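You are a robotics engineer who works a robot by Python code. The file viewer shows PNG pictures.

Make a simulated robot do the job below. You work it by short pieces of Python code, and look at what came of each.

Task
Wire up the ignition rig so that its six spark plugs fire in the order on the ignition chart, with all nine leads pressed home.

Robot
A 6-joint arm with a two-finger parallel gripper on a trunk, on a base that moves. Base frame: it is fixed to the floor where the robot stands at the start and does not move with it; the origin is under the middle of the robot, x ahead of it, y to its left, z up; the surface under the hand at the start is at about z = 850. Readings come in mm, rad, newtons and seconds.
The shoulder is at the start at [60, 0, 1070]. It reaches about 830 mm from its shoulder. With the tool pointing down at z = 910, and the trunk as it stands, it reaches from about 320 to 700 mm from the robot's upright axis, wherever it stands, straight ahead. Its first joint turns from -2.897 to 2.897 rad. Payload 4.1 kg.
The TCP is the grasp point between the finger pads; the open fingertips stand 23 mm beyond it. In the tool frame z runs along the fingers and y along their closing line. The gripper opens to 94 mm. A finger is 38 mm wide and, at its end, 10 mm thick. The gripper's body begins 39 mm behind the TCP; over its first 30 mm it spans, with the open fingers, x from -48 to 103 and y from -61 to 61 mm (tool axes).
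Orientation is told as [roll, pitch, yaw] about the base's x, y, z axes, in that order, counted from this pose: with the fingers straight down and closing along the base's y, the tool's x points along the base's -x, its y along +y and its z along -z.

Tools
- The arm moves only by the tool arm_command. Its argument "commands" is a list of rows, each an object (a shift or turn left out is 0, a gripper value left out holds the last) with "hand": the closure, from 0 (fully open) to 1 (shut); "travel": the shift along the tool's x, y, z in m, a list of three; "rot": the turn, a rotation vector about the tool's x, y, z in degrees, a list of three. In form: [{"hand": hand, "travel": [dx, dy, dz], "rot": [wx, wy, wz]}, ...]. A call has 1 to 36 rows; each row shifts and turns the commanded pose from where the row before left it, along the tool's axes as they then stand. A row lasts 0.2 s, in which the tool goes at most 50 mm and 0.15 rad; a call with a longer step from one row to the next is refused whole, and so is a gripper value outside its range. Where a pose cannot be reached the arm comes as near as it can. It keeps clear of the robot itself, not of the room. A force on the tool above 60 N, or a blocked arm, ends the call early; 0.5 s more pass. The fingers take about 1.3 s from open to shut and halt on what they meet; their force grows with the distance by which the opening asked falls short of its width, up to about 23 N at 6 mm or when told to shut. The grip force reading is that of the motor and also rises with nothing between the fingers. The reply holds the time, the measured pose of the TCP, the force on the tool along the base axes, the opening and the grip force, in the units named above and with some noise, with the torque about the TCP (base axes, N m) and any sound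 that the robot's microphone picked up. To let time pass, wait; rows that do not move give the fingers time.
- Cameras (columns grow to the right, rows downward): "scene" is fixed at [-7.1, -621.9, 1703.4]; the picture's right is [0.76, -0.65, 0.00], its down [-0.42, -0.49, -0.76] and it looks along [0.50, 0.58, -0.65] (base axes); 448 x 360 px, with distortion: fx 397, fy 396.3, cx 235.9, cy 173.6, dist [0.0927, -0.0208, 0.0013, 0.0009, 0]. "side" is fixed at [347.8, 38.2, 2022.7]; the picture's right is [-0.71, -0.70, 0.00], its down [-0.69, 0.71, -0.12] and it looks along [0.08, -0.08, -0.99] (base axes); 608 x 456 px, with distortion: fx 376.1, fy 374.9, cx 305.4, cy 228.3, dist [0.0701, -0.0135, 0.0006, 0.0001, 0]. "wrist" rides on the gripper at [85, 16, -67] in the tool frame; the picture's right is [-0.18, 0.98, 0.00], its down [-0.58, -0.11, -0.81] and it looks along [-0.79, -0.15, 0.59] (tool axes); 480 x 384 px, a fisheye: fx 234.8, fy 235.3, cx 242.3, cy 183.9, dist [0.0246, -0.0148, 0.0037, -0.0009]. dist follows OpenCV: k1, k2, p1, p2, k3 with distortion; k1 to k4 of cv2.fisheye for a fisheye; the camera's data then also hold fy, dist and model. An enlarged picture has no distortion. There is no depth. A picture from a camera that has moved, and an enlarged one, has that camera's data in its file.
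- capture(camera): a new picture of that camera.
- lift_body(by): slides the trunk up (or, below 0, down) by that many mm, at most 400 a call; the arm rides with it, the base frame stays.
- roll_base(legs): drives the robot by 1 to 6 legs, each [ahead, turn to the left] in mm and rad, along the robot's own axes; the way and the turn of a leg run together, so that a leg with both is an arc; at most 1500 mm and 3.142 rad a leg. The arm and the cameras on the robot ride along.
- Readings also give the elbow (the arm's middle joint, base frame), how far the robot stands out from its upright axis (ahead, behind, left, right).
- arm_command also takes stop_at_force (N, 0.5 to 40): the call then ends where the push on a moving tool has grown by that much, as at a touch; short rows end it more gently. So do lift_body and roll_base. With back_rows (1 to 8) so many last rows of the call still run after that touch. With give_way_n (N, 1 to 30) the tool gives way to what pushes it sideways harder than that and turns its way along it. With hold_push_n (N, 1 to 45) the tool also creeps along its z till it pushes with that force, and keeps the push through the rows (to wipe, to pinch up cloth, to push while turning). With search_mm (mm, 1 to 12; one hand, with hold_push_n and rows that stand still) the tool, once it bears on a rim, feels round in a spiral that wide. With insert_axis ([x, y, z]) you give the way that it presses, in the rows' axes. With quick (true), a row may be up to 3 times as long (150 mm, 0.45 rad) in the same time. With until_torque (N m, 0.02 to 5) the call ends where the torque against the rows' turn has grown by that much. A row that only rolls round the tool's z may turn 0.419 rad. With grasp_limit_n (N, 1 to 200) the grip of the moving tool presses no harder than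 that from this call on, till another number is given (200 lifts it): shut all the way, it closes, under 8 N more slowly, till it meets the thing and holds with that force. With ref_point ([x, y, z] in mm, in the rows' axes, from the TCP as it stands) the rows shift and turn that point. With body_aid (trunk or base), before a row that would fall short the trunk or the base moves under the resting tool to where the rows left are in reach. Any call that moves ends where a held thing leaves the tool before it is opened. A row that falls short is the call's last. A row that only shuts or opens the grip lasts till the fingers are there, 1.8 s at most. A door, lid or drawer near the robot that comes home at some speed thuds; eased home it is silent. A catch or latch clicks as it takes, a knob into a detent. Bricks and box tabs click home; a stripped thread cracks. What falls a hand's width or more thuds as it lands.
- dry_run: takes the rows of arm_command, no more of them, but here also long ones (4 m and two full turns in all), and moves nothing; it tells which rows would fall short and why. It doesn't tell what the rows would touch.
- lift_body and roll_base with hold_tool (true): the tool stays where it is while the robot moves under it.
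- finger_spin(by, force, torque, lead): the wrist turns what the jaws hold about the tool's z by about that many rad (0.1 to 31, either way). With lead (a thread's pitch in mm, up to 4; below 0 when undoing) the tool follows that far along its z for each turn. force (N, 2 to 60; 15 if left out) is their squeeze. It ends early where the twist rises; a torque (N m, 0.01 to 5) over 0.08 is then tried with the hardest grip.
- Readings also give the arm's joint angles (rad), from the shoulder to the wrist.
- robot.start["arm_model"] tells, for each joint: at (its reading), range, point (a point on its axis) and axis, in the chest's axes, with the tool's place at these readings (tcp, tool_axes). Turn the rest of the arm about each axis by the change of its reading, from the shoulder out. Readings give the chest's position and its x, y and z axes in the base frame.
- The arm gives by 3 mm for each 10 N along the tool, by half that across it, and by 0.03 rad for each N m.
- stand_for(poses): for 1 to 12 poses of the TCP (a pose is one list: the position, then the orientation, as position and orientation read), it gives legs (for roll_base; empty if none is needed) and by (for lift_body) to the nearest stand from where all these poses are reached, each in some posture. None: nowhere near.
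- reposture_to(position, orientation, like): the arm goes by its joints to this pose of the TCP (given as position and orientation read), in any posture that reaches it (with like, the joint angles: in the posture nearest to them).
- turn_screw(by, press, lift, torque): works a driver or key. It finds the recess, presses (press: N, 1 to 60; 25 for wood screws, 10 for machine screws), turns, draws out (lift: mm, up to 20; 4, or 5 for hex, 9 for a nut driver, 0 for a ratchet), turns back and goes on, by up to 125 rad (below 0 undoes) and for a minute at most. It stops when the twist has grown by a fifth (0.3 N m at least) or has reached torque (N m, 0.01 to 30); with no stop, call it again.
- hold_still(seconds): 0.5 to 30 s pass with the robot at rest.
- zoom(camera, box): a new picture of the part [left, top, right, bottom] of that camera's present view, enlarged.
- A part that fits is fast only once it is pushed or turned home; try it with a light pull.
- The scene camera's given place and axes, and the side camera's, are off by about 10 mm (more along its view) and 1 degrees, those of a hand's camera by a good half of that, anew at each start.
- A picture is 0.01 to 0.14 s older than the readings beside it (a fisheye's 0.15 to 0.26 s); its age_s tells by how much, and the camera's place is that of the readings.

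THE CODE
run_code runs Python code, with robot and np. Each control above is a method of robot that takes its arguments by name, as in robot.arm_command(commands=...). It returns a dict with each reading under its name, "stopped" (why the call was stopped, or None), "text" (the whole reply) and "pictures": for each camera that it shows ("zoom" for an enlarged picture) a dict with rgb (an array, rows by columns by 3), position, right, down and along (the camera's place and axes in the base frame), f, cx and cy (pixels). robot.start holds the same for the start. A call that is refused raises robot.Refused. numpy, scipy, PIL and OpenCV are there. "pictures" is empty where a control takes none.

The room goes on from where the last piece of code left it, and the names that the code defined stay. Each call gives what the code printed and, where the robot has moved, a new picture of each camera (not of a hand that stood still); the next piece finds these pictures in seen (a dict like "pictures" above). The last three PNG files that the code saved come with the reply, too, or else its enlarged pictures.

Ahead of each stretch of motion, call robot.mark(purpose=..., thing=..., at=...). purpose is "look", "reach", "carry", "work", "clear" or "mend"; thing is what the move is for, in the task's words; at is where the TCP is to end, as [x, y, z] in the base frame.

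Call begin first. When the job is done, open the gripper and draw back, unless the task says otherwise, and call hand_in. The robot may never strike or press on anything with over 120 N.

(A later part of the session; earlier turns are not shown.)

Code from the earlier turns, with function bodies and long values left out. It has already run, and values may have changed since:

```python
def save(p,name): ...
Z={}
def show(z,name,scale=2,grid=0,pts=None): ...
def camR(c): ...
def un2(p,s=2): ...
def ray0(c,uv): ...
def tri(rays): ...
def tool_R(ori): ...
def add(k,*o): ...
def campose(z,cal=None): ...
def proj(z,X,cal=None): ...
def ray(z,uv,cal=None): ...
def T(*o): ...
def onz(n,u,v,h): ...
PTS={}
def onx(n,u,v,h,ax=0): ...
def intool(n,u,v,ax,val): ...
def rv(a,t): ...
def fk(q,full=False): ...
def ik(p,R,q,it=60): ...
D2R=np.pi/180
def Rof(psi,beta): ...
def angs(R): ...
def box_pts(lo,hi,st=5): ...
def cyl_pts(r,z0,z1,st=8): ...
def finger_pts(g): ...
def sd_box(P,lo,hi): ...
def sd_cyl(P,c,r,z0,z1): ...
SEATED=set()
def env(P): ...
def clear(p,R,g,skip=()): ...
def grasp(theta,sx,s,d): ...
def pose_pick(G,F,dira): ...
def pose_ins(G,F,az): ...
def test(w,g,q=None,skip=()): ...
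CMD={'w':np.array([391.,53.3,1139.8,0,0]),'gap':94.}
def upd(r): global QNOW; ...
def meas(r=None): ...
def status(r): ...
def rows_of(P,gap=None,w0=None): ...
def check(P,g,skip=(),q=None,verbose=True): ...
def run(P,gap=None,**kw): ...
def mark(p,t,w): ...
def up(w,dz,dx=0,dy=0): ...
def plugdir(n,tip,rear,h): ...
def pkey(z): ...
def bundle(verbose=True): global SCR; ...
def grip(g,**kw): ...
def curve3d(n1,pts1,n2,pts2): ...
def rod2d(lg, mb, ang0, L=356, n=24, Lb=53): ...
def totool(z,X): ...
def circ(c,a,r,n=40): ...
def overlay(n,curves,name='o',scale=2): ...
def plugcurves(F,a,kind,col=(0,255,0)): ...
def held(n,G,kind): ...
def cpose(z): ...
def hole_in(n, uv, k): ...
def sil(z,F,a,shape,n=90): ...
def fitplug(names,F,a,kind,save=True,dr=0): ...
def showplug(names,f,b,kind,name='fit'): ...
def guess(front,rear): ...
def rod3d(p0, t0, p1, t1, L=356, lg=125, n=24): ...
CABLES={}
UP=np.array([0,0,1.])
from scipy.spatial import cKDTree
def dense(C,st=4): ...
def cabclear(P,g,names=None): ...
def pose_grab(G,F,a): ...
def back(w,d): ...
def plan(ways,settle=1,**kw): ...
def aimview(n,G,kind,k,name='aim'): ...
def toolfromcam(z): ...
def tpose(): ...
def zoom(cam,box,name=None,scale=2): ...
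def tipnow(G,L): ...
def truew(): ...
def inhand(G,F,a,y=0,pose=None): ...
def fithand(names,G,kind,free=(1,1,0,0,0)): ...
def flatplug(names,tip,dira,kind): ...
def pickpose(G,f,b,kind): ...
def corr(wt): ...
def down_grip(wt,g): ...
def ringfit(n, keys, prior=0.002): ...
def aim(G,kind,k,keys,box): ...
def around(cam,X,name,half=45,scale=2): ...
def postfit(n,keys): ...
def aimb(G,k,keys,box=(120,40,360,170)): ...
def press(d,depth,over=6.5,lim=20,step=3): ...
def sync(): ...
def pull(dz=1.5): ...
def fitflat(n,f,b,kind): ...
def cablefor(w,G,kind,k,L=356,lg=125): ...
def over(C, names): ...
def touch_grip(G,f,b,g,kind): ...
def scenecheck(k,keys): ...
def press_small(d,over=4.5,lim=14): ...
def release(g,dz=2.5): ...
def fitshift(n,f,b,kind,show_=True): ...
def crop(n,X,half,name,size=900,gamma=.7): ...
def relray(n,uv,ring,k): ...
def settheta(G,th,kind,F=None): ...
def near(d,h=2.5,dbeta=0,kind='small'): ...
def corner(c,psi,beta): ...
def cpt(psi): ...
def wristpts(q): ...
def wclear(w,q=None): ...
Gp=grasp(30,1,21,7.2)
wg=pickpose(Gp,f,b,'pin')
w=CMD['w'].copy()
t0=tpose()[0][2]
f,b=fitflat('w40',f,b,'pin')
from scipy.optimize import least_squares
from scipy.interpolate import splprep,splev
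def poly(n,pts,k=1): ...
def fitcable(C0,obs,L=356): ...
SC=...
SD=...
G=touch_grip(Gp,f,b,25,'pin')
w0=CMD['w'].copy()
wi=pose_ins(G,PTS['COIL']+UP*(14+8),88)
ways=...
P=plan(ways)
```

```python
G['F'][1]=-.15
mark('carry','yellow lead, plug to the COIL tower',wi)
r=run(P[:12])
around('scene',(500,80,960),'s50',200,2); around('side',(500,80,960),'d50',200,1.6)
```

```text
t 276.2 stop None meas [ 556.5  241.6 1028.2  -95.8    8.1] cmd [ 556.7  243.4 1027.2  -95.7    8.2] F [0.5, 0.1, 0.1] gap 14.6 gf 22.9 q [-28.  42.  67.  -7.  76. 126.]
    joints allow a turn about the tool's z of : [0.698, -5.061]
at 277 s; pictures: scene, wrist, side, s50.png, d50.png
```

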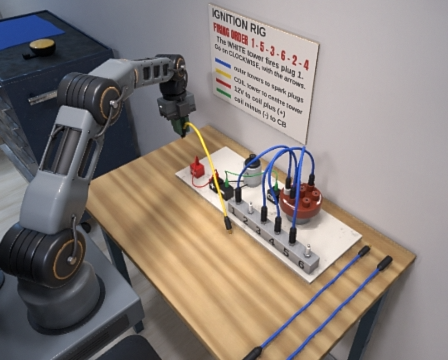

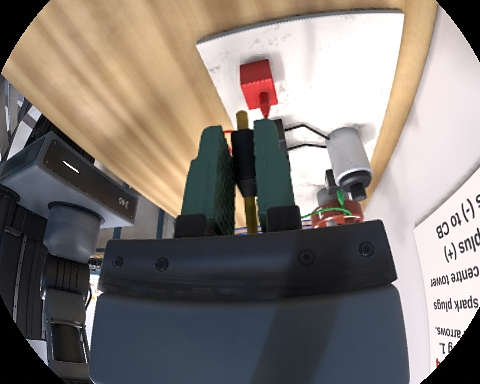

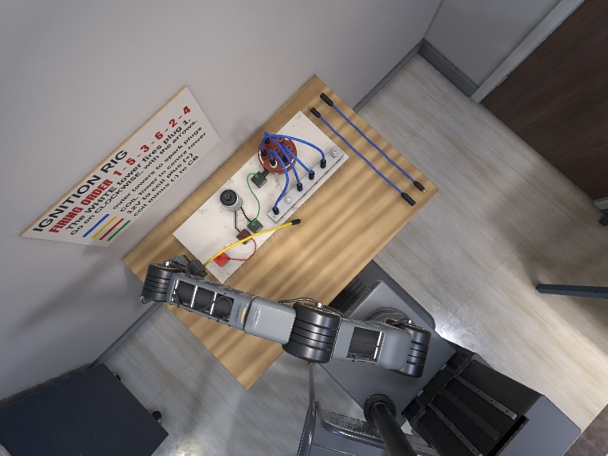

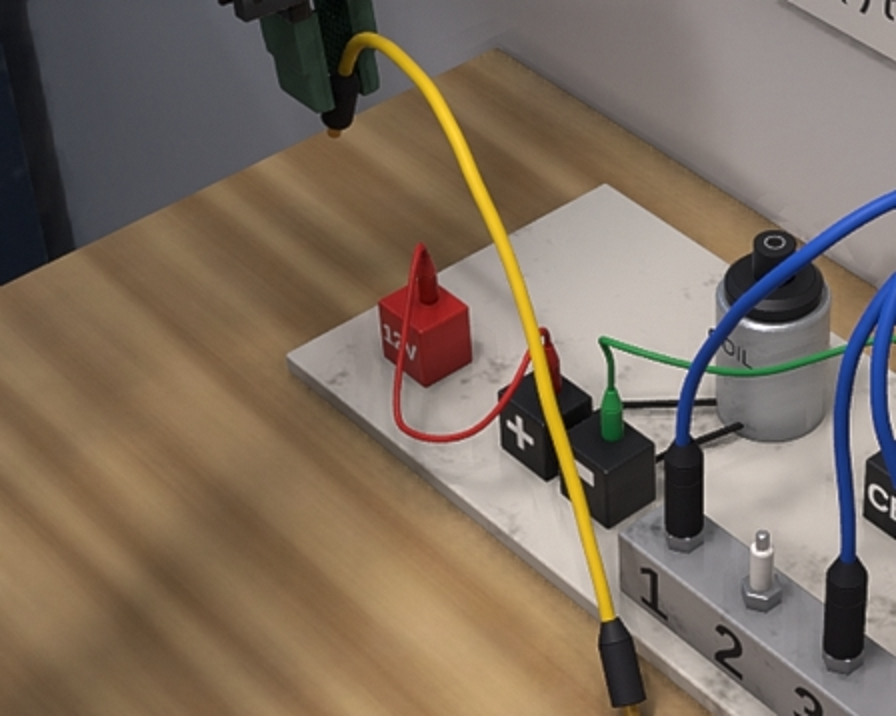

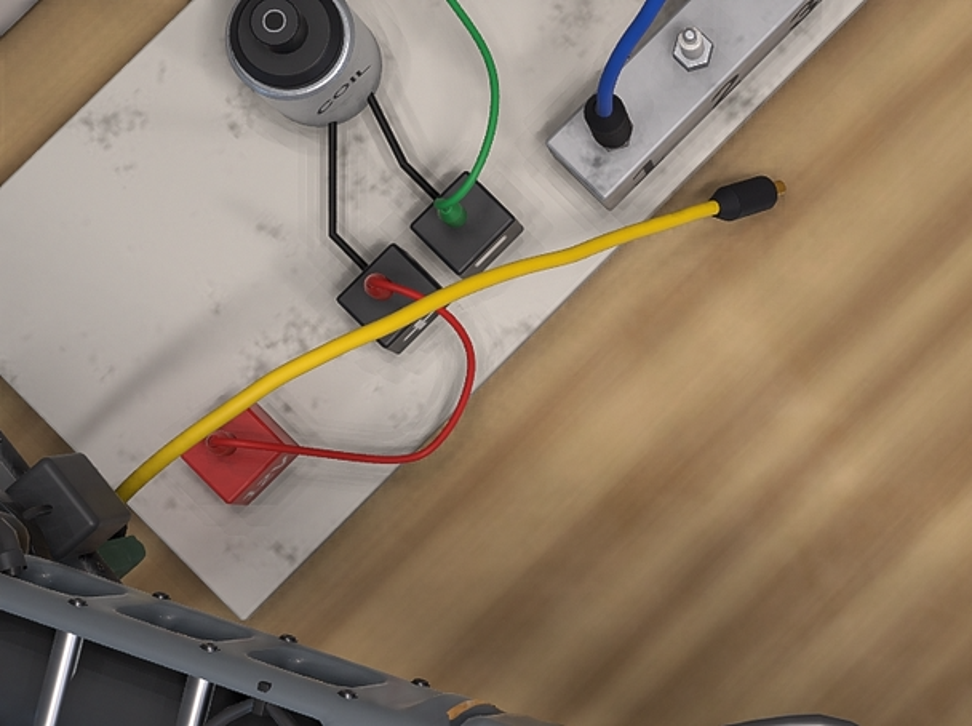

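```python
around('scene',(565,115,915),'s53',75,2); zoom('wrist',[225,55,295,135],'w54',2)
print(onz('d50',785*1.25,187*1.25,852))
```

```text
[476.3 -70.  852. ]
at 277 s; pictures: s53.png, w54.png
```

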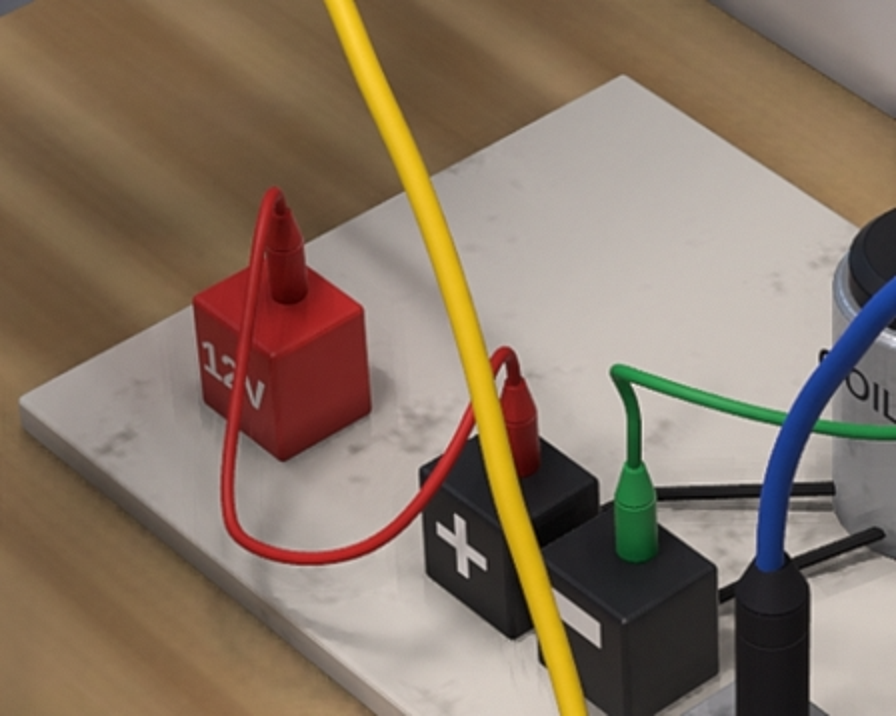

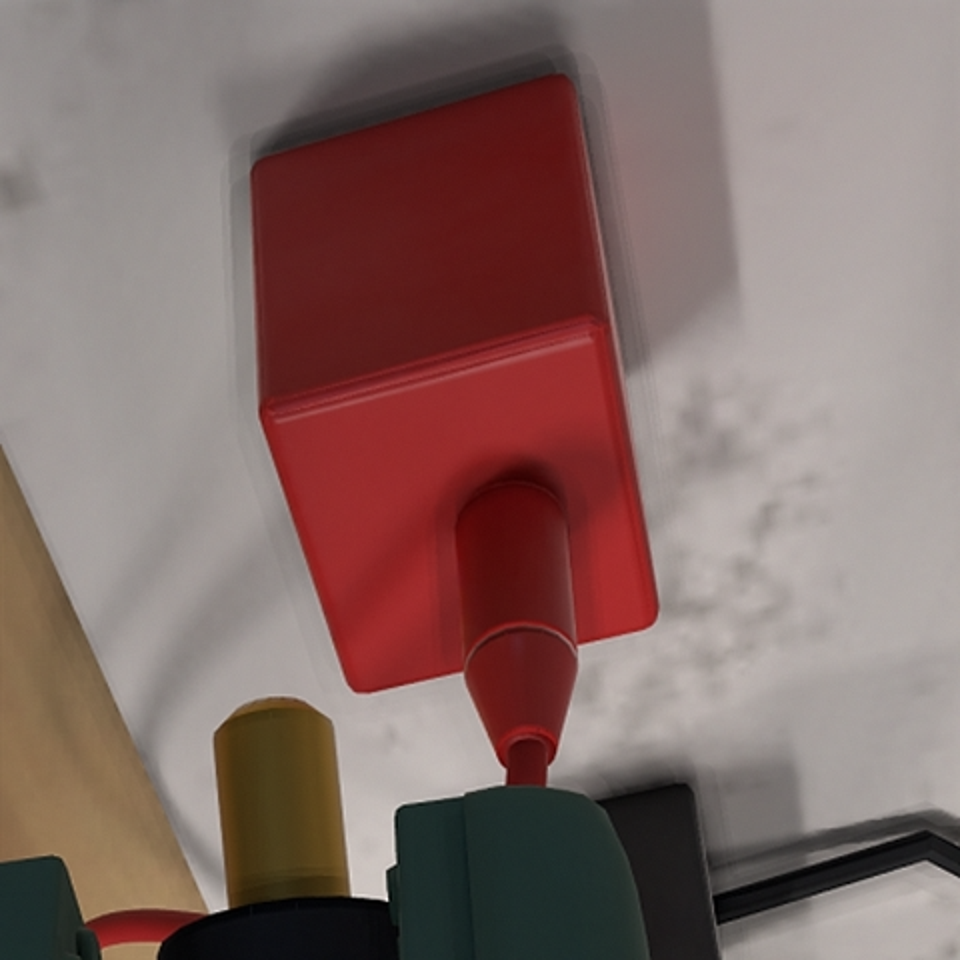

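```python
CABLES['red']=np.array([[565,89,928],[560,90,945],[535,95,935],[500,115,905],[495,140,900],[520,170,925],[555,183,948],[565,184,928.]])
ways=[np.array([588,232,1012,-97,22]),np.array([630,160,1018,-96,28]),np.array([657,88,1033,-93,30]),up(wi,12,0,2),wi]
P=plan(ways); c=check(P,15); cabclear(P,15,['red']); print(P.round())
if c['ok'] and c['clear']>10:
    r=run(P)
    d=aim(G,'pin','COIL',[],[170,30,300,145])
    around('scene',PTS['COIL']+[0,0,10],'s46',30,0); crop('s46',PTS['COIL']+[0,0,12],28,'k4'); around('scene',(560,-20,980),'s50',170,2)
```

```text
rows 10 ikerr 0.000 limit margin [135.  57.  35. 135.  20.  44.] max dq 12 min|q6| 78 qend [-14.  60.  40. -29.  89. 108.] clear [(27.9, 'finger', 'COIL', 8), (27.9, 'finger', 'COIL', 9), (40.2, 'finger', 'COIL', 7)]
red [65, 59, 53, 56, 69, 90, 96, 103, 98, 98]
[[ 561.  243. 1024.  -96.   11.]
 [ 570.  241. 1017.  -97.   16.]
 [ 592.  229. 1012.  -97.   23.]
 [ 613.  195. 1015.  -97.   26.]
 [ 630.  160. 1018.  -96.   28.]
 [ 645.  124. 1026.  -95.   29.]
 [ 657.   87. 1033.  -93.   30.]
 [ 665.   62. 1030.  -92.   30.]
 [ 665.   59. 1018.  -92.   30.]
 [ 665.   59. 1018.  -92.   30.]]
t 278.9 stop None meas [ 664.8   56.1 1017.5  -92.    29.9] cmd [ 665.3   58.8 1017.6  -92.    30.1] F [1.0, -0.7, -0.1] gap 14.6 gf 22.9 q [-14.  59.  41. -29.  88. 109.]
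    joints allow a turn about the tool's z of : [1.047, -4.887]
ring shift [ 1.3 -0.2  1.6] [1.7]
offset [ 1.8  2.8 -7.1] tilt [0.2 0. ]
at 279 s; pictures: scene, wrist, side, aim.png, k4.png, s50.png
```

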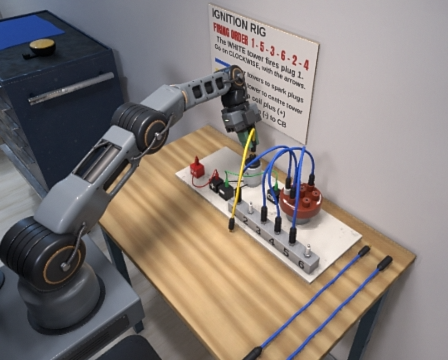

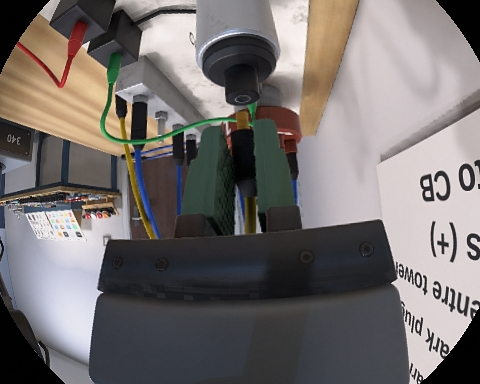

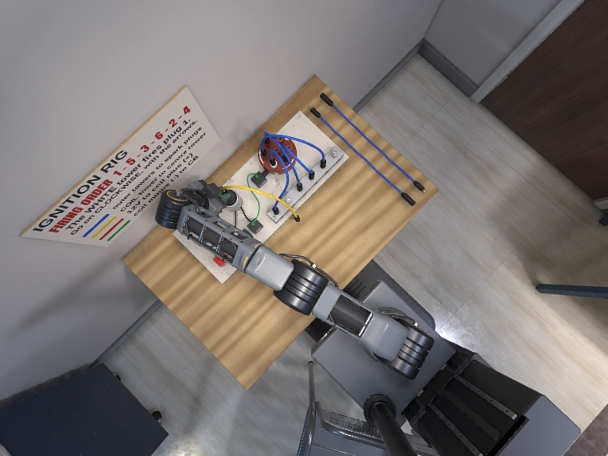

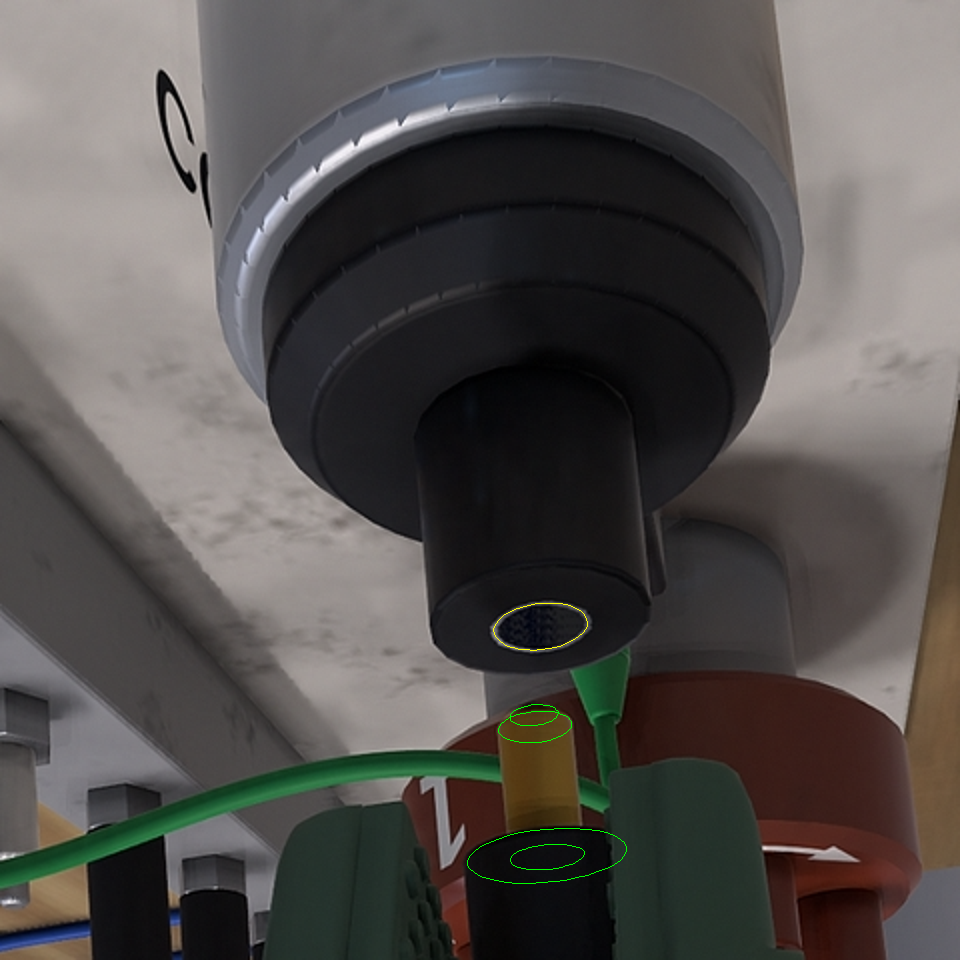

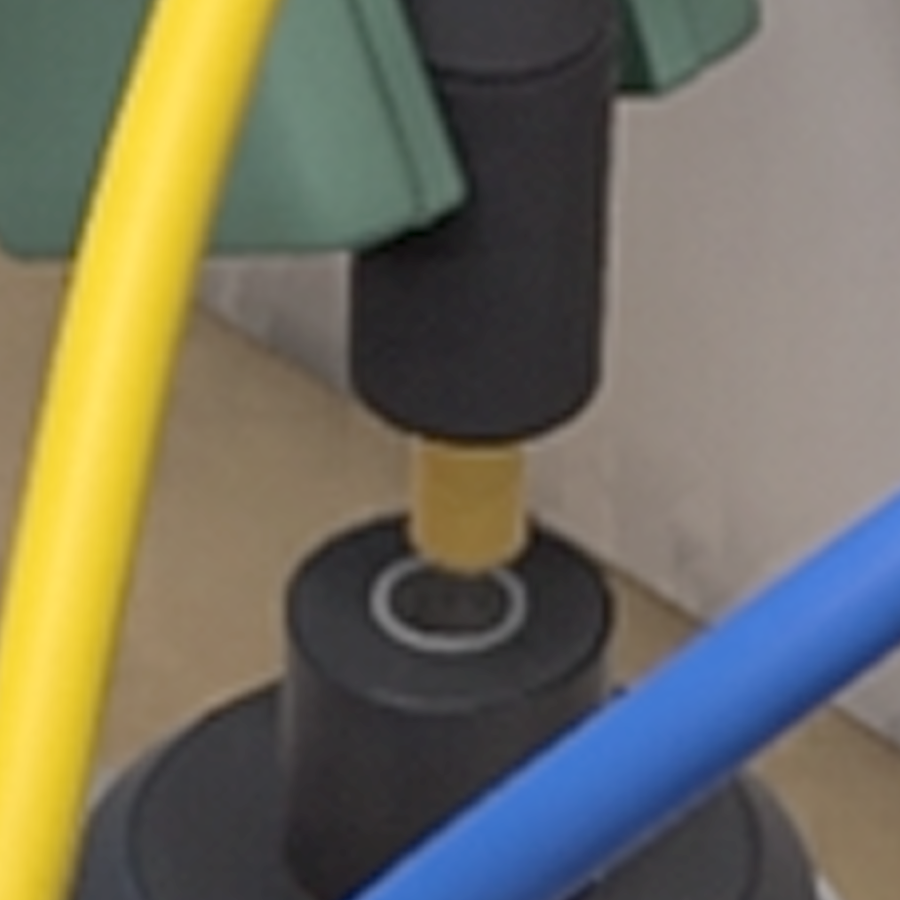

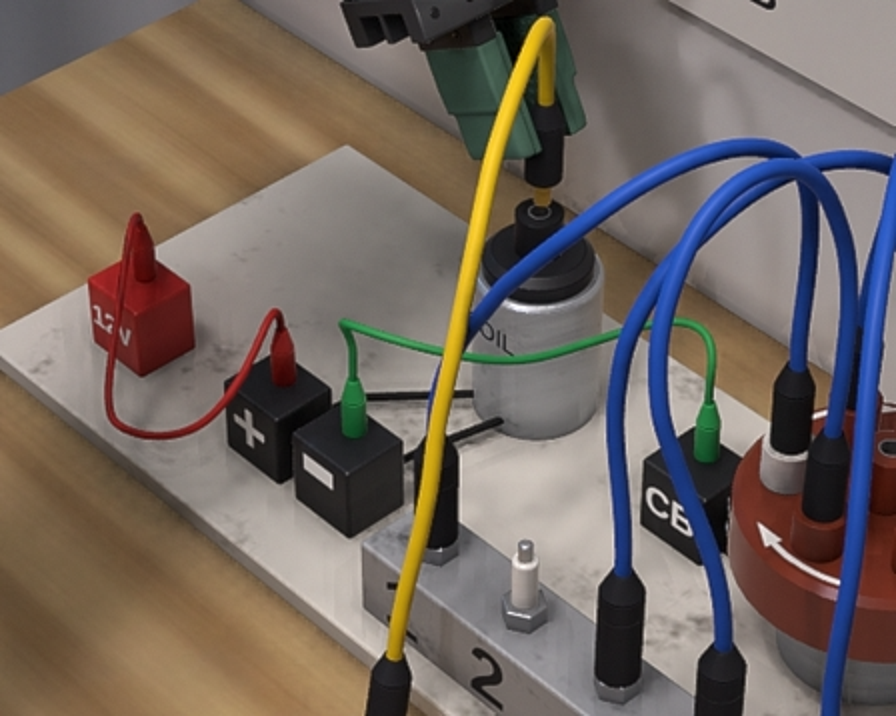

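```python
x,e=tri([relray('k4',(467,550),(449,604),'COIL'),relray('wa',(536,714),(541,626),'COIL')]); d2=PTS['COIL']-x; print(d2,e,d)
mark('work','yellow lead, press into the COIL tower',up(CMD['w'],-21))
near((d+2*d2)/3,3.2,kind='pin')
d=aim(G,'pin','COIL',[],[170,30,300,145])
around('scene',PTS['COIL']+[0,0,10],'s46',30,0); crop('s46',PTS['COIL']+[0,0,12],28,'k4')
```

```text
[ 1.8  3.2 -7. ] [np.float64(0.011639531376431082), np.float64(0.011639531376311798)] [ 1.8  2.8 -7.1]
t 279.7 stop None meas [ 666.7   61.6 1014.4  -92.    30. ] cmd [ 667.1   62.  1013.7  -92.    30.1] F [-0.1, 0.6, 0.1] gap 14.6 gf 22.8 q [-14.  60.  40. -29.  89. 109.]
    mean force : [-0.22, 0.26, -0.03]
    joints allow a turn about the tool's z of : [1.047, -4.887]
ring shift [-0.7  1.2 -0.5] [1.7]
offset [ 0.1 -0.6 -3.5] tilt [0.2 0. ]
at 280 s; pictures: scene, wrist, side, aim.png, k4.png
```

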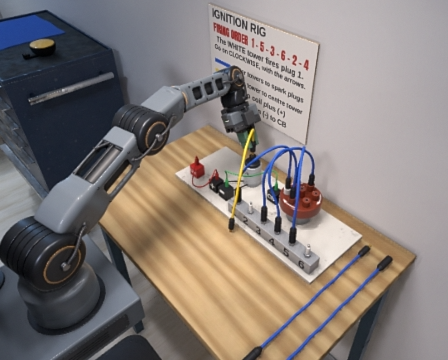

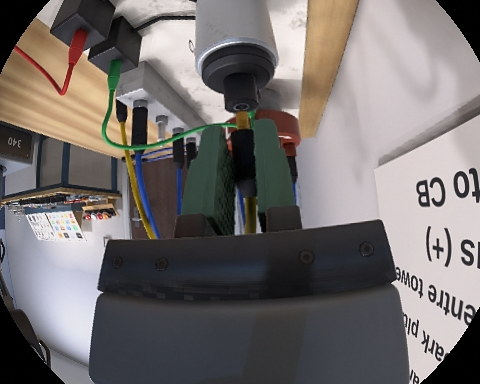

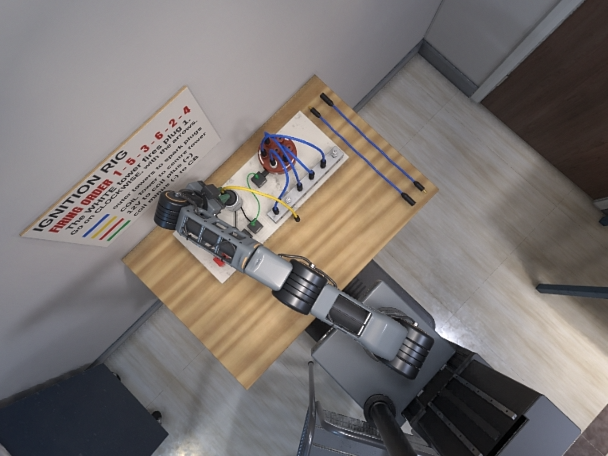

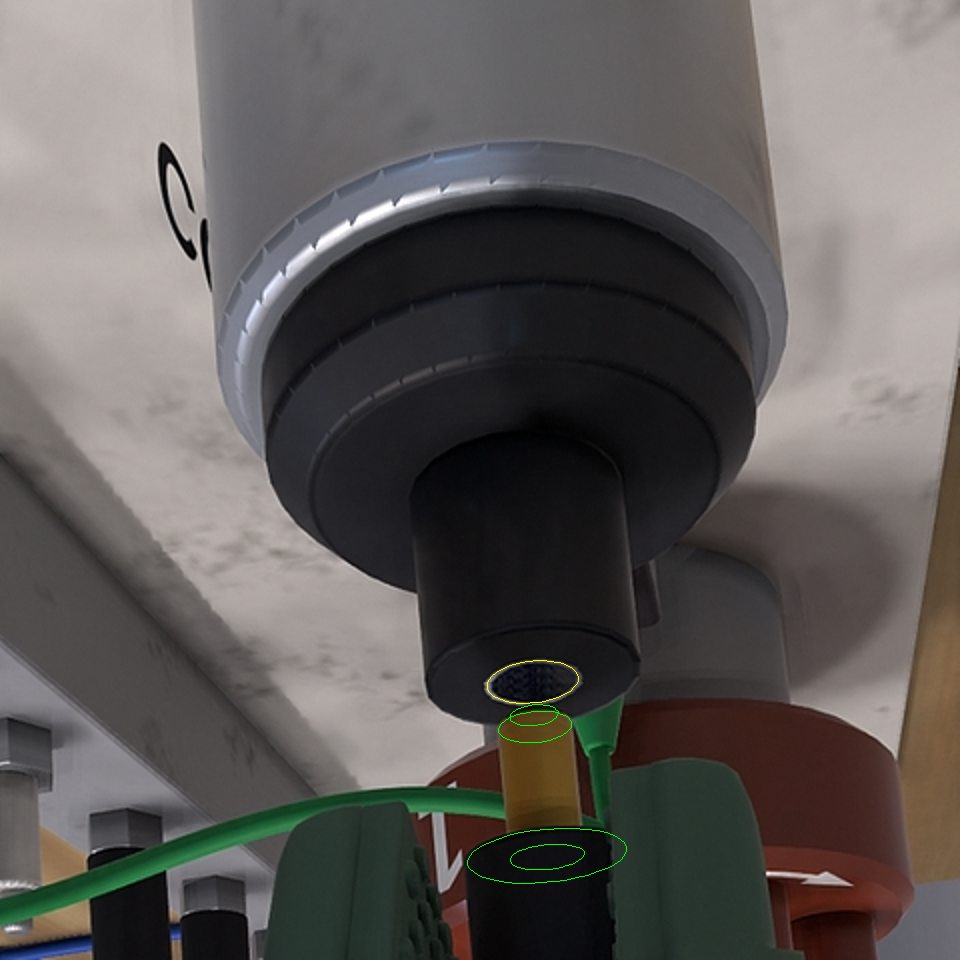

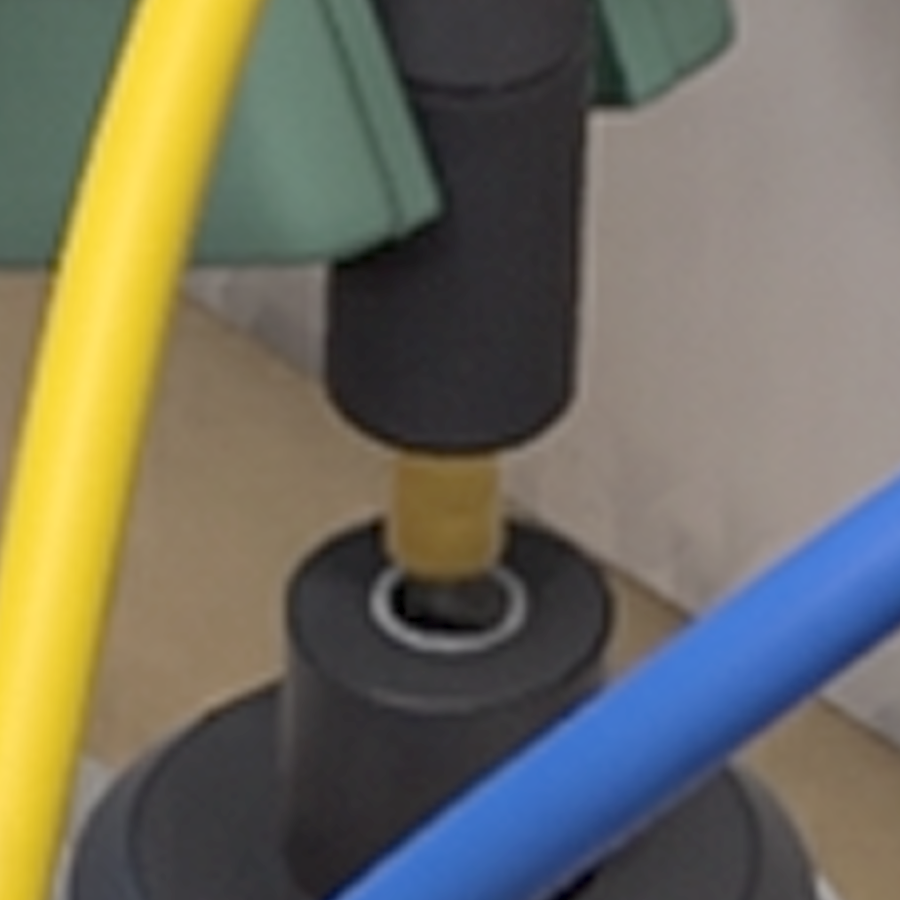

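```python
x,e=tri([relray('k4',(443,561),(449,604),'COIL'),relray('wa',(536,714),(533,682),'COIL')]); d2=PTS['COIL']-x; print(d2,e,d)
zoff=meas()[2]-CMD['w'][2]
r=press((d+2*d2)/3,14,step=2.5)
def lightpull(zoff,dz=2.4):
    w=CMD['w'].copy(); w[2]=meas()[2]-zoff; t0=tpose()[0][2]
    run(np.array([up(w,-1),up(w,dz),up(w,dz),up(w,dz)])); print('rose %.1f'%(tpose()[0][2]-t0))
if r.get('heard')=='snap': lightpull(zoff)
zoom('wrist',[170,60,300,175],'wa',2); around('scene',(480,-80,880),'s52',55,2); around('side',(490,-70,900),'d52',70,1.6)
```

```text
[ 0.1 -0.4 -3.3] [np.float64(0.1458510199625084), np.float64(0.145851019962321)] [ 0.1 -0.6 -3.5]
t 282.3 stop None meas [666.2  60.9 994.8 -92.1  30.5] cmd [667.2  61.5 989.8 -92.   30.1] F [0.6, -0.3, 15.2] gap 14.6 gf 23.0 q [-14.  61.  41. -30.  87. 110.]
    mean force : [0.85, -0.96, 14.12]
    joints allow a turn about the tool's z of : [1.047, -4.887]
    heard : snap
went 17.5 of 17.4
t 283.2 stop None meas [666.4  60.7 994.9 -92.   30.3] cmd [667.2  61.5 996.5 -92.   30.1] F [0.1, -1.2, 2.7] gap 14.6 gf 23.2 q [-14.  61.  41. -29.  87. 110.]
    mean force : [-0.15, -0.51, 2.4]
    joints allow a turn about the tool's z of : [1.047, -4.887]
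rose -0.0
at 283 s; pictures: scene, wrist, side, wa.png, s52.png, d52.png
```

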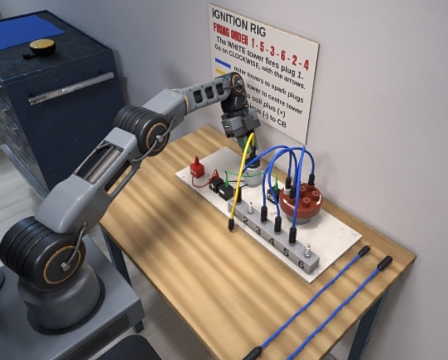

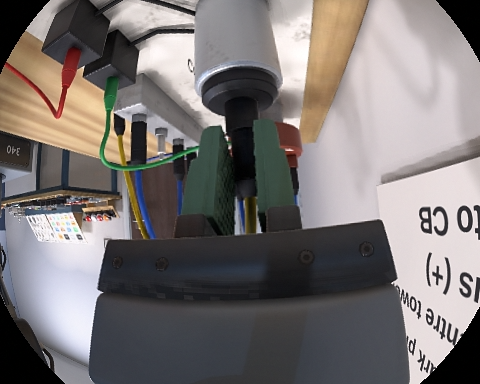

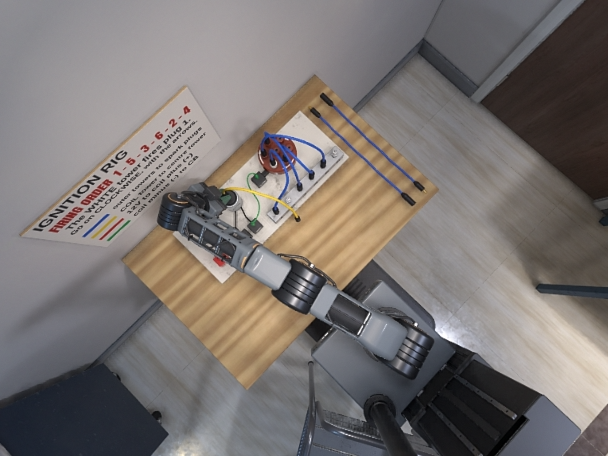

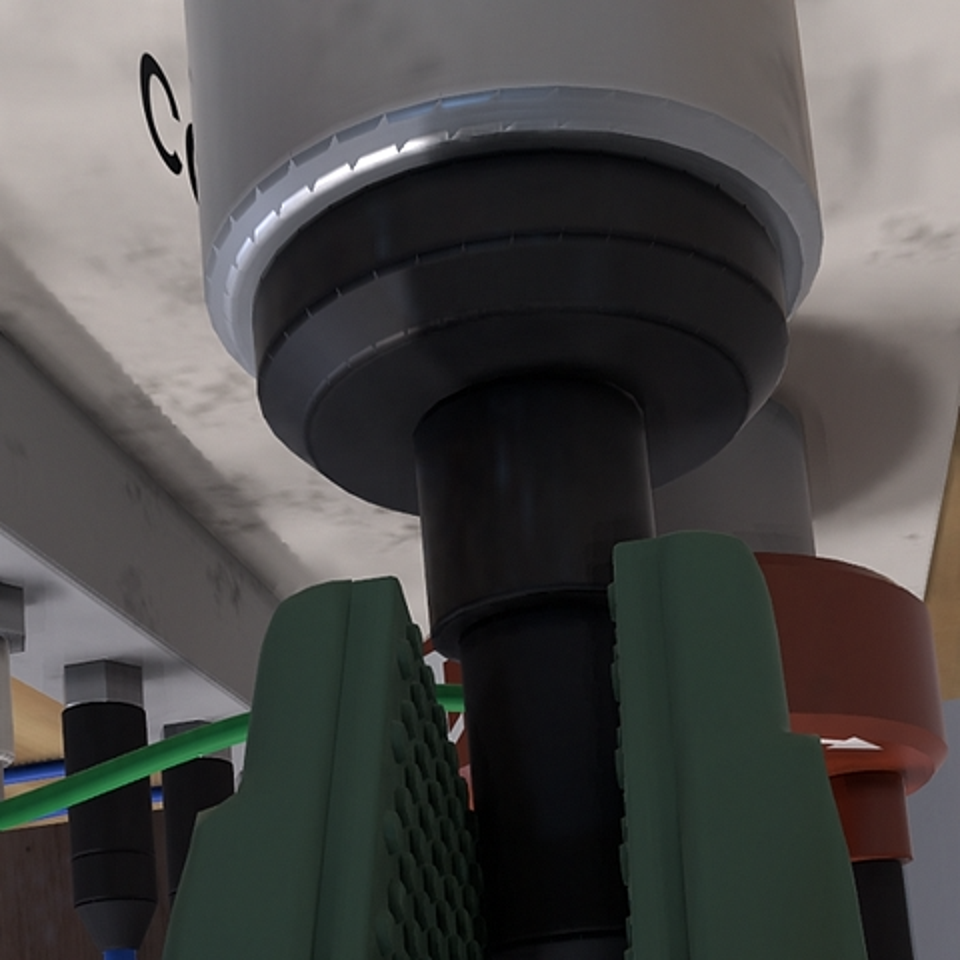

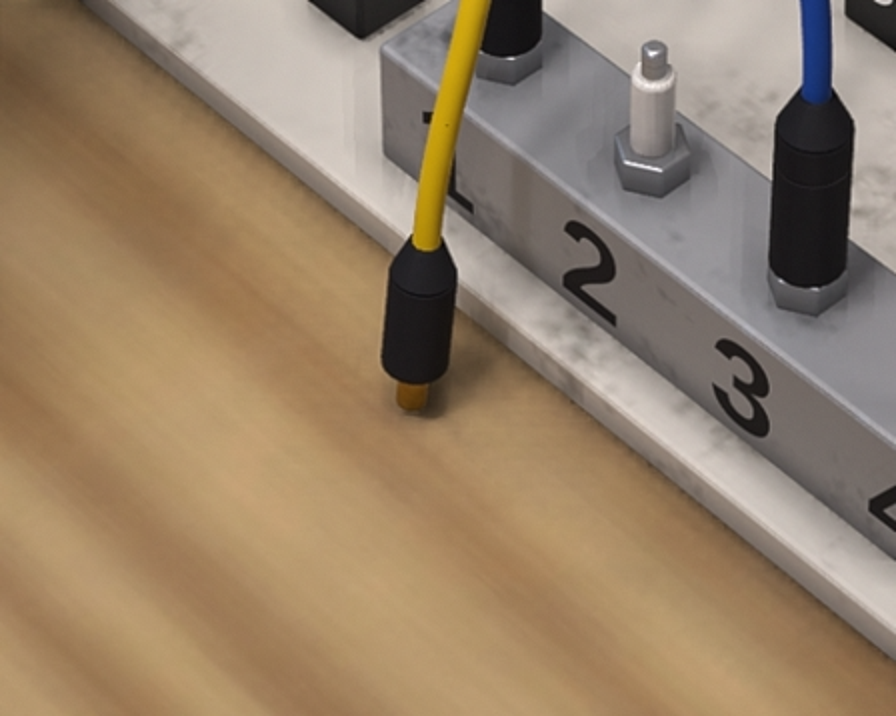

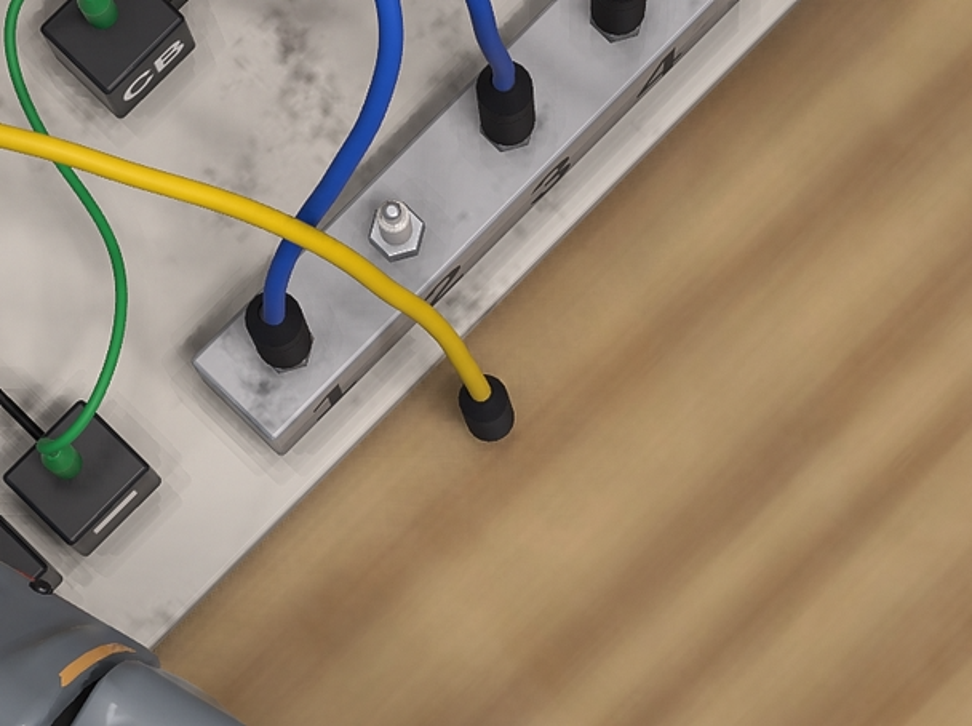

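```python
SEATED.add('COIL')
w=CMD['w'].copy(); t0=tpose()[0][2]; r=run(np.array([up(w,3)]*3)); print('rose %.1f'%(tpose()[0][2]-t0))
F0,a0=guess([('s52',415,362),('d52',490*1.25,421*1.25)],[('s52',428,245),('d52',480*1.25,392*1.25)])
f,b=fitplug(['s52','d52'],F0,a0,'pin')
Gp=grasp(29,1,21,8.5); Gp['F'][1]=-.1; wg=pose_grab(Gp,f,b); print(wg,test(wg,26,np.radians([5,30,110,20,40,-40])))
CABLES['Y']=rod3d(PTS['COIL']+UP*38,UP,f-b*38,-b); print(CABLES['Y'][::3].round().tolist())
w0=CMD['w'].copy()
ways=[back(w0,40),np.array([610,110,1070,-78,20]),np.array([480,70,1060,-35,10]),np.array([445,-45,1000,8,10]),back(wg,38)]
P=plan(ways,w0=w0); c=check(P,25,skip=('COIL',)); cabclear(P,25,['Y','W','B']); print(P.round())
```

```text
t 283.9 stop None meas [666.6  60.6 995.  -92.1  30.1] cmd [667.2  61.5 999.5 -92.   30.1] F [-2.1, -0.6, -4.0] gap 14.6 gf 22.9 q [-14.  61.  41. -29.  87. 110.]
    mean force : [-1.82, -1.5, -3.68]
    joints allow a turn about the tool's z of : [1.047, -4.887]
rose 1.2
guess len 37.0 [0.4 0.4] [0.2 0.2]
F [483.6 -62.3 864. ] dir 173.4 dip 83.1 moved [-0.2 -0.2  1.   0.   0.2] score 1.42
[468.5 -60.4 898.   -6.6  22.1] ([9, 23, 129, 7, 6, -9], np.float64(0.0), [(19.5, 'finger', 'table'), (25.5, 'finger', 'rail'), (27.0, 'finger', 'board'), (36.3, 'finger', 'P1')])
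[[664.0, 39.0, 1003.0], [652.0, 31.0, 1044.0], [623.0, 12.0, 1070.0], [586.0, -12.0, 1075.0], [551.0, -34.0, 1059.0], [524.0, -50.0, 1028.0], [505.0, -59.0, 989.0], [495.0, -63.0, 946.0], [488.0, -63.0, 902.0]]
rows 21 ikerr 0.000 limit margin [147.  54.  16. 135.  19.  63.] max dq 15 min|q6| 11 qend [  9.  15. 131.   4.  11.  -6.] clear [(35.9, 'finger', 'coil', 0), (43.7, 'finger', 'rail', 19), (43.7, 'finger', 'rail', 20)]
B [190, 201, 207, 207, 201, 193, 186, 179, 171, 163, 153, 139, 123, 107, 90, 74, 71, 76, 77, 77, 77]
W [124, 136, 141, 139, 130, 120, 112, 106, 103, 99, 93, 84, 74, 67, 64, 53, 53, 56, 56, 56, 56]
Y [6, 14, 37, 52, 63, 75, 89, 95, 96, 93, 87, 77, 65, 52, 40, 30, 21, 15, 13, 12, 12]
[[ 668.   68. 1011.  -92.   30.]
 [ 668.   82. 1034.  -92.   30.]
 [ 647.   99. 1058.  -87.   26.]
 [ 622.  108. 1068.  -81.   22.]
 [ 597.  109. 1070.  -74.   19.]
 [ 570.  106. 1069.  -67.   16.]
 [ 545.  100. 1068.  -60.   14.]
 [ 521.   92. 1066.  -53.   12.]
 [ 500.   84. 1064.  -46.   11.]
 [ 485.   74. 1061.  -38.   10.]
 [ 475.   63. 1058.  -31.   10.]
 [ 468.   47. 1053.  -23.   10.]
 [ 461.   30. 1046.  -16.   10.]
 [ 456.   10. 1038.   -8.   10.]
 [ 450.  -12. 1028.   -1.   10.]
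 [ 446.  -37. 1010.    7.   10.]
 [ 447.  -53.  976.    5.   13.]
 [ 450.  -58.  953.   -0.   18.]
 [ 453.  -59.  940.   -4.   21.]
 [ 454.  -59.  933.   -7.   22.]
 [ 454.  -59.  933.   -7.   22.]]
at 284 s; pictures: scene, wrist, side, fit.png
```

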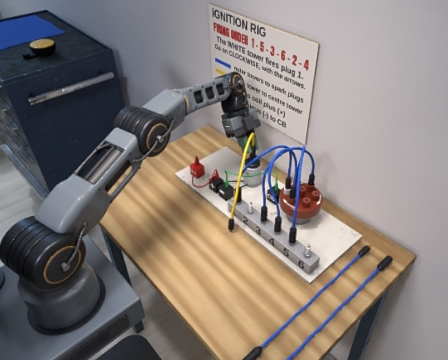

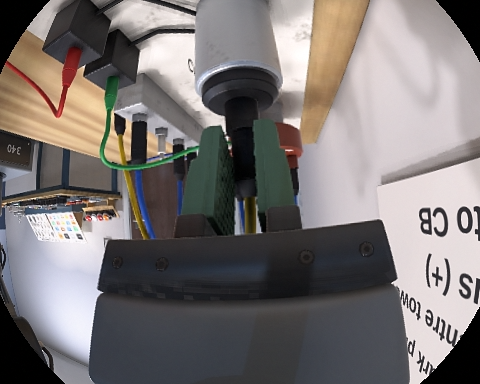

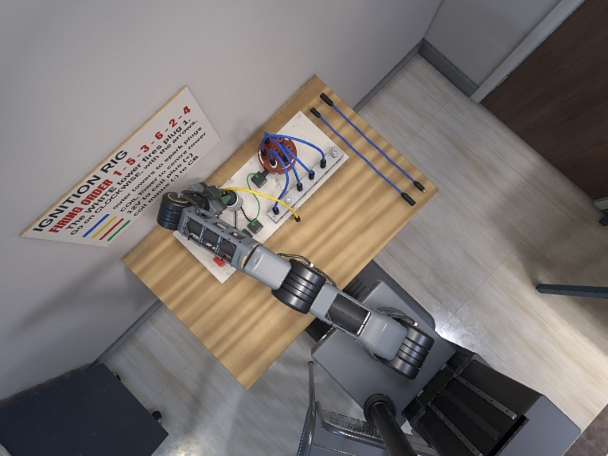

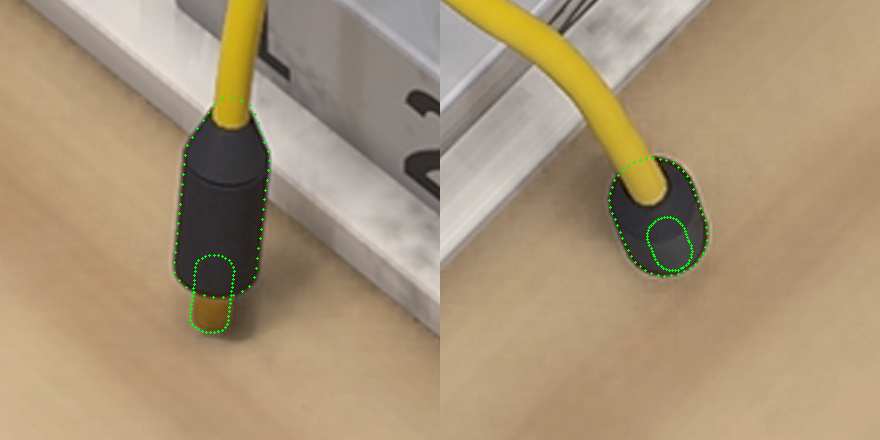

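```python
def grab_at(G,f,b,psi,kind):
    u=np.array([np.cos(psi*D2R),np.sin(psi*D2R),0]); a=(b@u)*u+b[2]*UP; a/=np.linalg.norm(a)
    C=f-b*G.get('sg',24); F=C+a*G.get('sg',24); beta=G['theta']+np.degrees(np.arctan2(a@u,-a[2]))
    return np.array([*(F-Rof(psi,beta)@G['F']),psi,beta]),F,a
wg,Fg,ag=grab_at(Gp,f,b,35,'pin'); print(wg,test(wg,26,np.radians([5,30,110,20,40,-40])))
ways=[back(w0,40),np.array([610,110,1070,-75,20]),np.array([490,70,1060,-28,10]),np.array([445,-35,1010,15,12]),back(wg,70),back(wg,38)]
P=plan(ways,w0=w0); c=check(P,25,skip=('COIL',)); cabclear(P,25,['Y','W','B'])
if c['ok']:
    mark('clear','yellow lead, COIL plug',ways[0])
    release(25,-2.2)
    P=plan(ways); r=run(P[:3],gap=25)
    mark('reach','yellow lead, second plug',wg)
    r=run(P[3:],gap=25)
    zoom('wrist',[190,50,310,190],'w53',0); around('scene',(484,-62,880),'s52',40,0); around('side',(484,-62,880),'d53',40,0)
    showplug(['s52','w53','d53'],f,b,'pin')
```

```text
[471.3 -73.1 897.4  35.   23.8] ([18, 26, 124, 52, 24, -100], np.float64(0.0), [(16.4, 'finger', 'rail'), (18.7, 'finger', 'table'), (22.9, 'finger', 'board'), (26.1, 'finger', 'P2')])
rows 24 ikerr 0.000 limit margin [143.  54.  21. 119.  20.  63.] max dq 21 min|q6| 28 qend [ 20.  20. 125.  45.  28. -93.] clear [(34.3, 'finger', 'rail', 22), (34.3, 'finger', 'rail', 23), (35.3, 'finger', 'coil', 0)]
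B [190, 200, 207, 207, 204, 198, 191, 181, 173, 165, 157, 149, 138, 125, 111, 97, 83, 70, 61, 55, 53, 48, 43, 43]
W [124, 135, 141, 140, 135, 127, 118, 111, 104, 99, 94, 90, 83, 75, 68, 64, 60, 56, 53, 56, 65, 66, 64, 64]
Y [6, 13, 35, 48, 59, 67, 77, 88, 90, 90, 88, 85, 78, 69, 58, 46, 36, 27, 22, 23, 25, 16, 10, 10]
t 284.3 stop None meas [666.6  60.6 995.  -92.3  30.2] cmd [667.2  61.5 997.3 -92.   30.1] F [-2.5, -2.2, -1.2] gap 14.6 gf 23.6 q [-14.  61.  41. -29.  87. 110.]
    joints allow a turn about the tool's z of : [1.047, -4.887]
t 285.1 stop None meas [667.6  62.7 995.  -92.1  30.2] cmd [667.2  61.5 997.3 -92.   30.1] F [0.2, 0.3, -0.3] gap 24.5 gf 0.0 q [-14.  62.  40. -29.  87. 110.]
    mean force : [-1.2, -1.04, 0.28]
    joints allow a turn about the tool's z of : [1.047, -4.887]
t 286.2 stop None meas [ 654.5   96.7 1055.4  -87.4   27. ] cmd [ 653.3   96.4 1054.   -87.8   27.2] F [-0.8, 0.7, 0.2] gap 24.5 gf 0.0 q [-17.  55.  42. -26.  90. 106.]
    joints allow a turn about the tool's z of : [1.047, -4.712]
t 290.6 stop None meas [458.1 -82.9 932.7  34.9  23.9] cmd [458.8 -81.9 932.2  35.   23.8] F [0.1, 0.3, -0.4] gap 24.5 gf 0.1 q [ 20.  20. 125.  45.  28. -94.]
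    joints allow a turn about the tool's z of : [4.538, -1.222]
at 291 s; pictures: scene, wrist, side, fit.png
```

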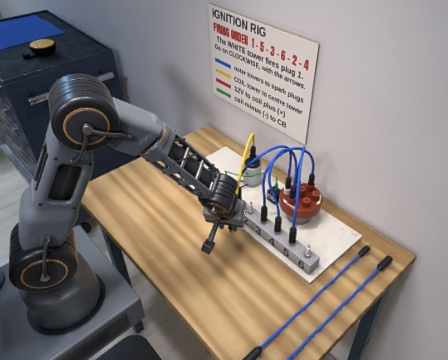

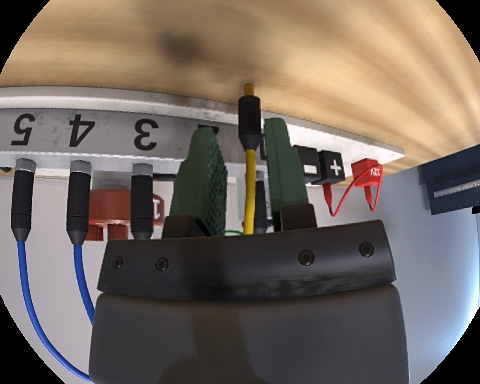

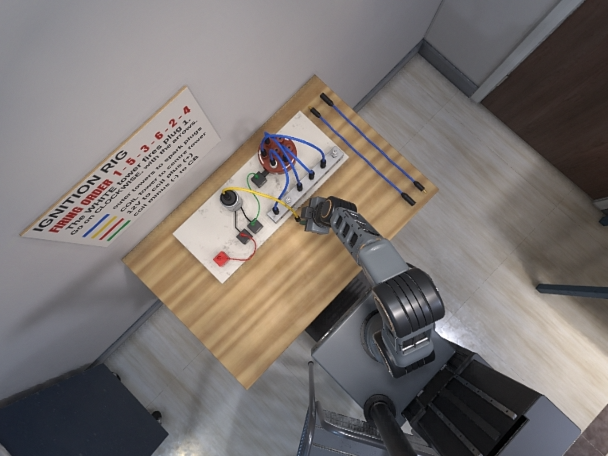

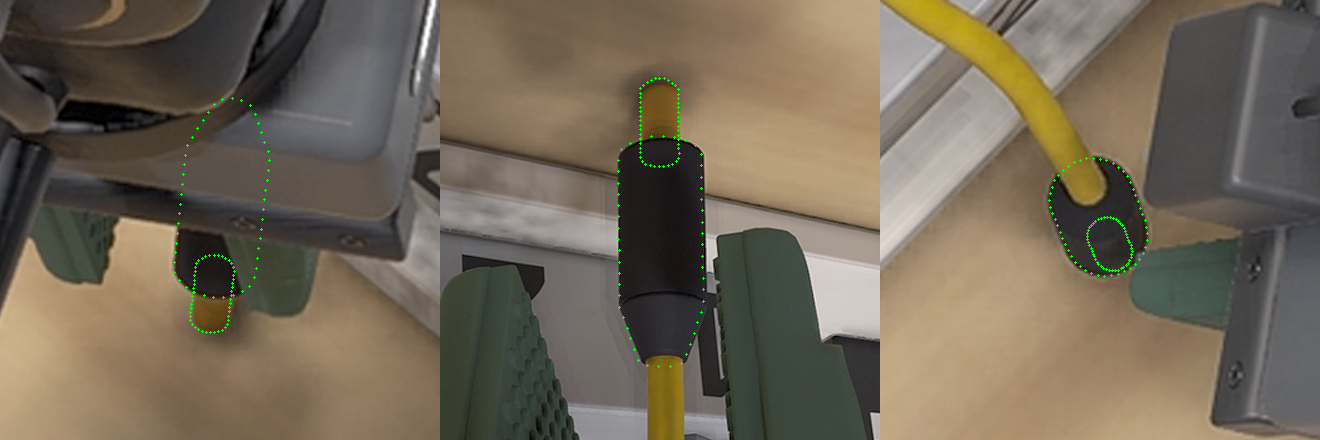

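```python
f,b=fitshift('w53',f,b,'pin',False)
wg,Fg,ag=grab_at(Gp,f,b,35,'pin'); print(wg)
r=down_grip(wg,25)
G=inhand(Gp,Fg,ag,-.15)
zoom('wrist',[190,80,310,220],'wh',0); G=fithand(['wh'],G,'pin'); overlay('wh',held('wh',G,'pin'),'o1')
around('scene',(484,-62,880),'s52',40,0); around('side',(484,-62,880),'d53',40,0); p,R=tpose(); showplug(['s52','d53'],p+R@G['F'],R@G['a'],'pin')
```

```text
shifted F [483.6 -62.1 864. ] dir 176.4 moved [-0.   0.3  1. ]
[471.3 -72.7 897.5  35.   23.6]
t 292.0 stop None meas [472.  -71.5 899.4  34.9  23.8] cmd [472.  -70.4 898.4  35.   23.6] F [0.0, 0.1, 0.3] gap 24.5 gf 0.0 q [  18.   26.  124.   52.   24. -100.]
    joints allow a turn about the tool's z of : [4.712, -1.222]
t 292.7 stop None meas [472.  -71.4 899.3  34.9  23.8] cmd [472.  -70.4 898.4  35.   23.6] F [-0.5, -0.1, 0.3] gap 15.2 gf 22.9 q [  18.   26.  124.   53.   24. -100.]
    mean force : [0.21, -0.37, -0.04]
    joints allow a turn about the tool's z of : [4.712, -1.222]
off plane y -0.7, 0.1 deg
in hand F [-1.9 -0.1 38.2] theta 29.3
in hand F [-1.6 -0.1 38.7] theta 29.3 moved [0.  0.6]
at 293 s; pictures: scene, wrist, side, o1.png, fit.png
```

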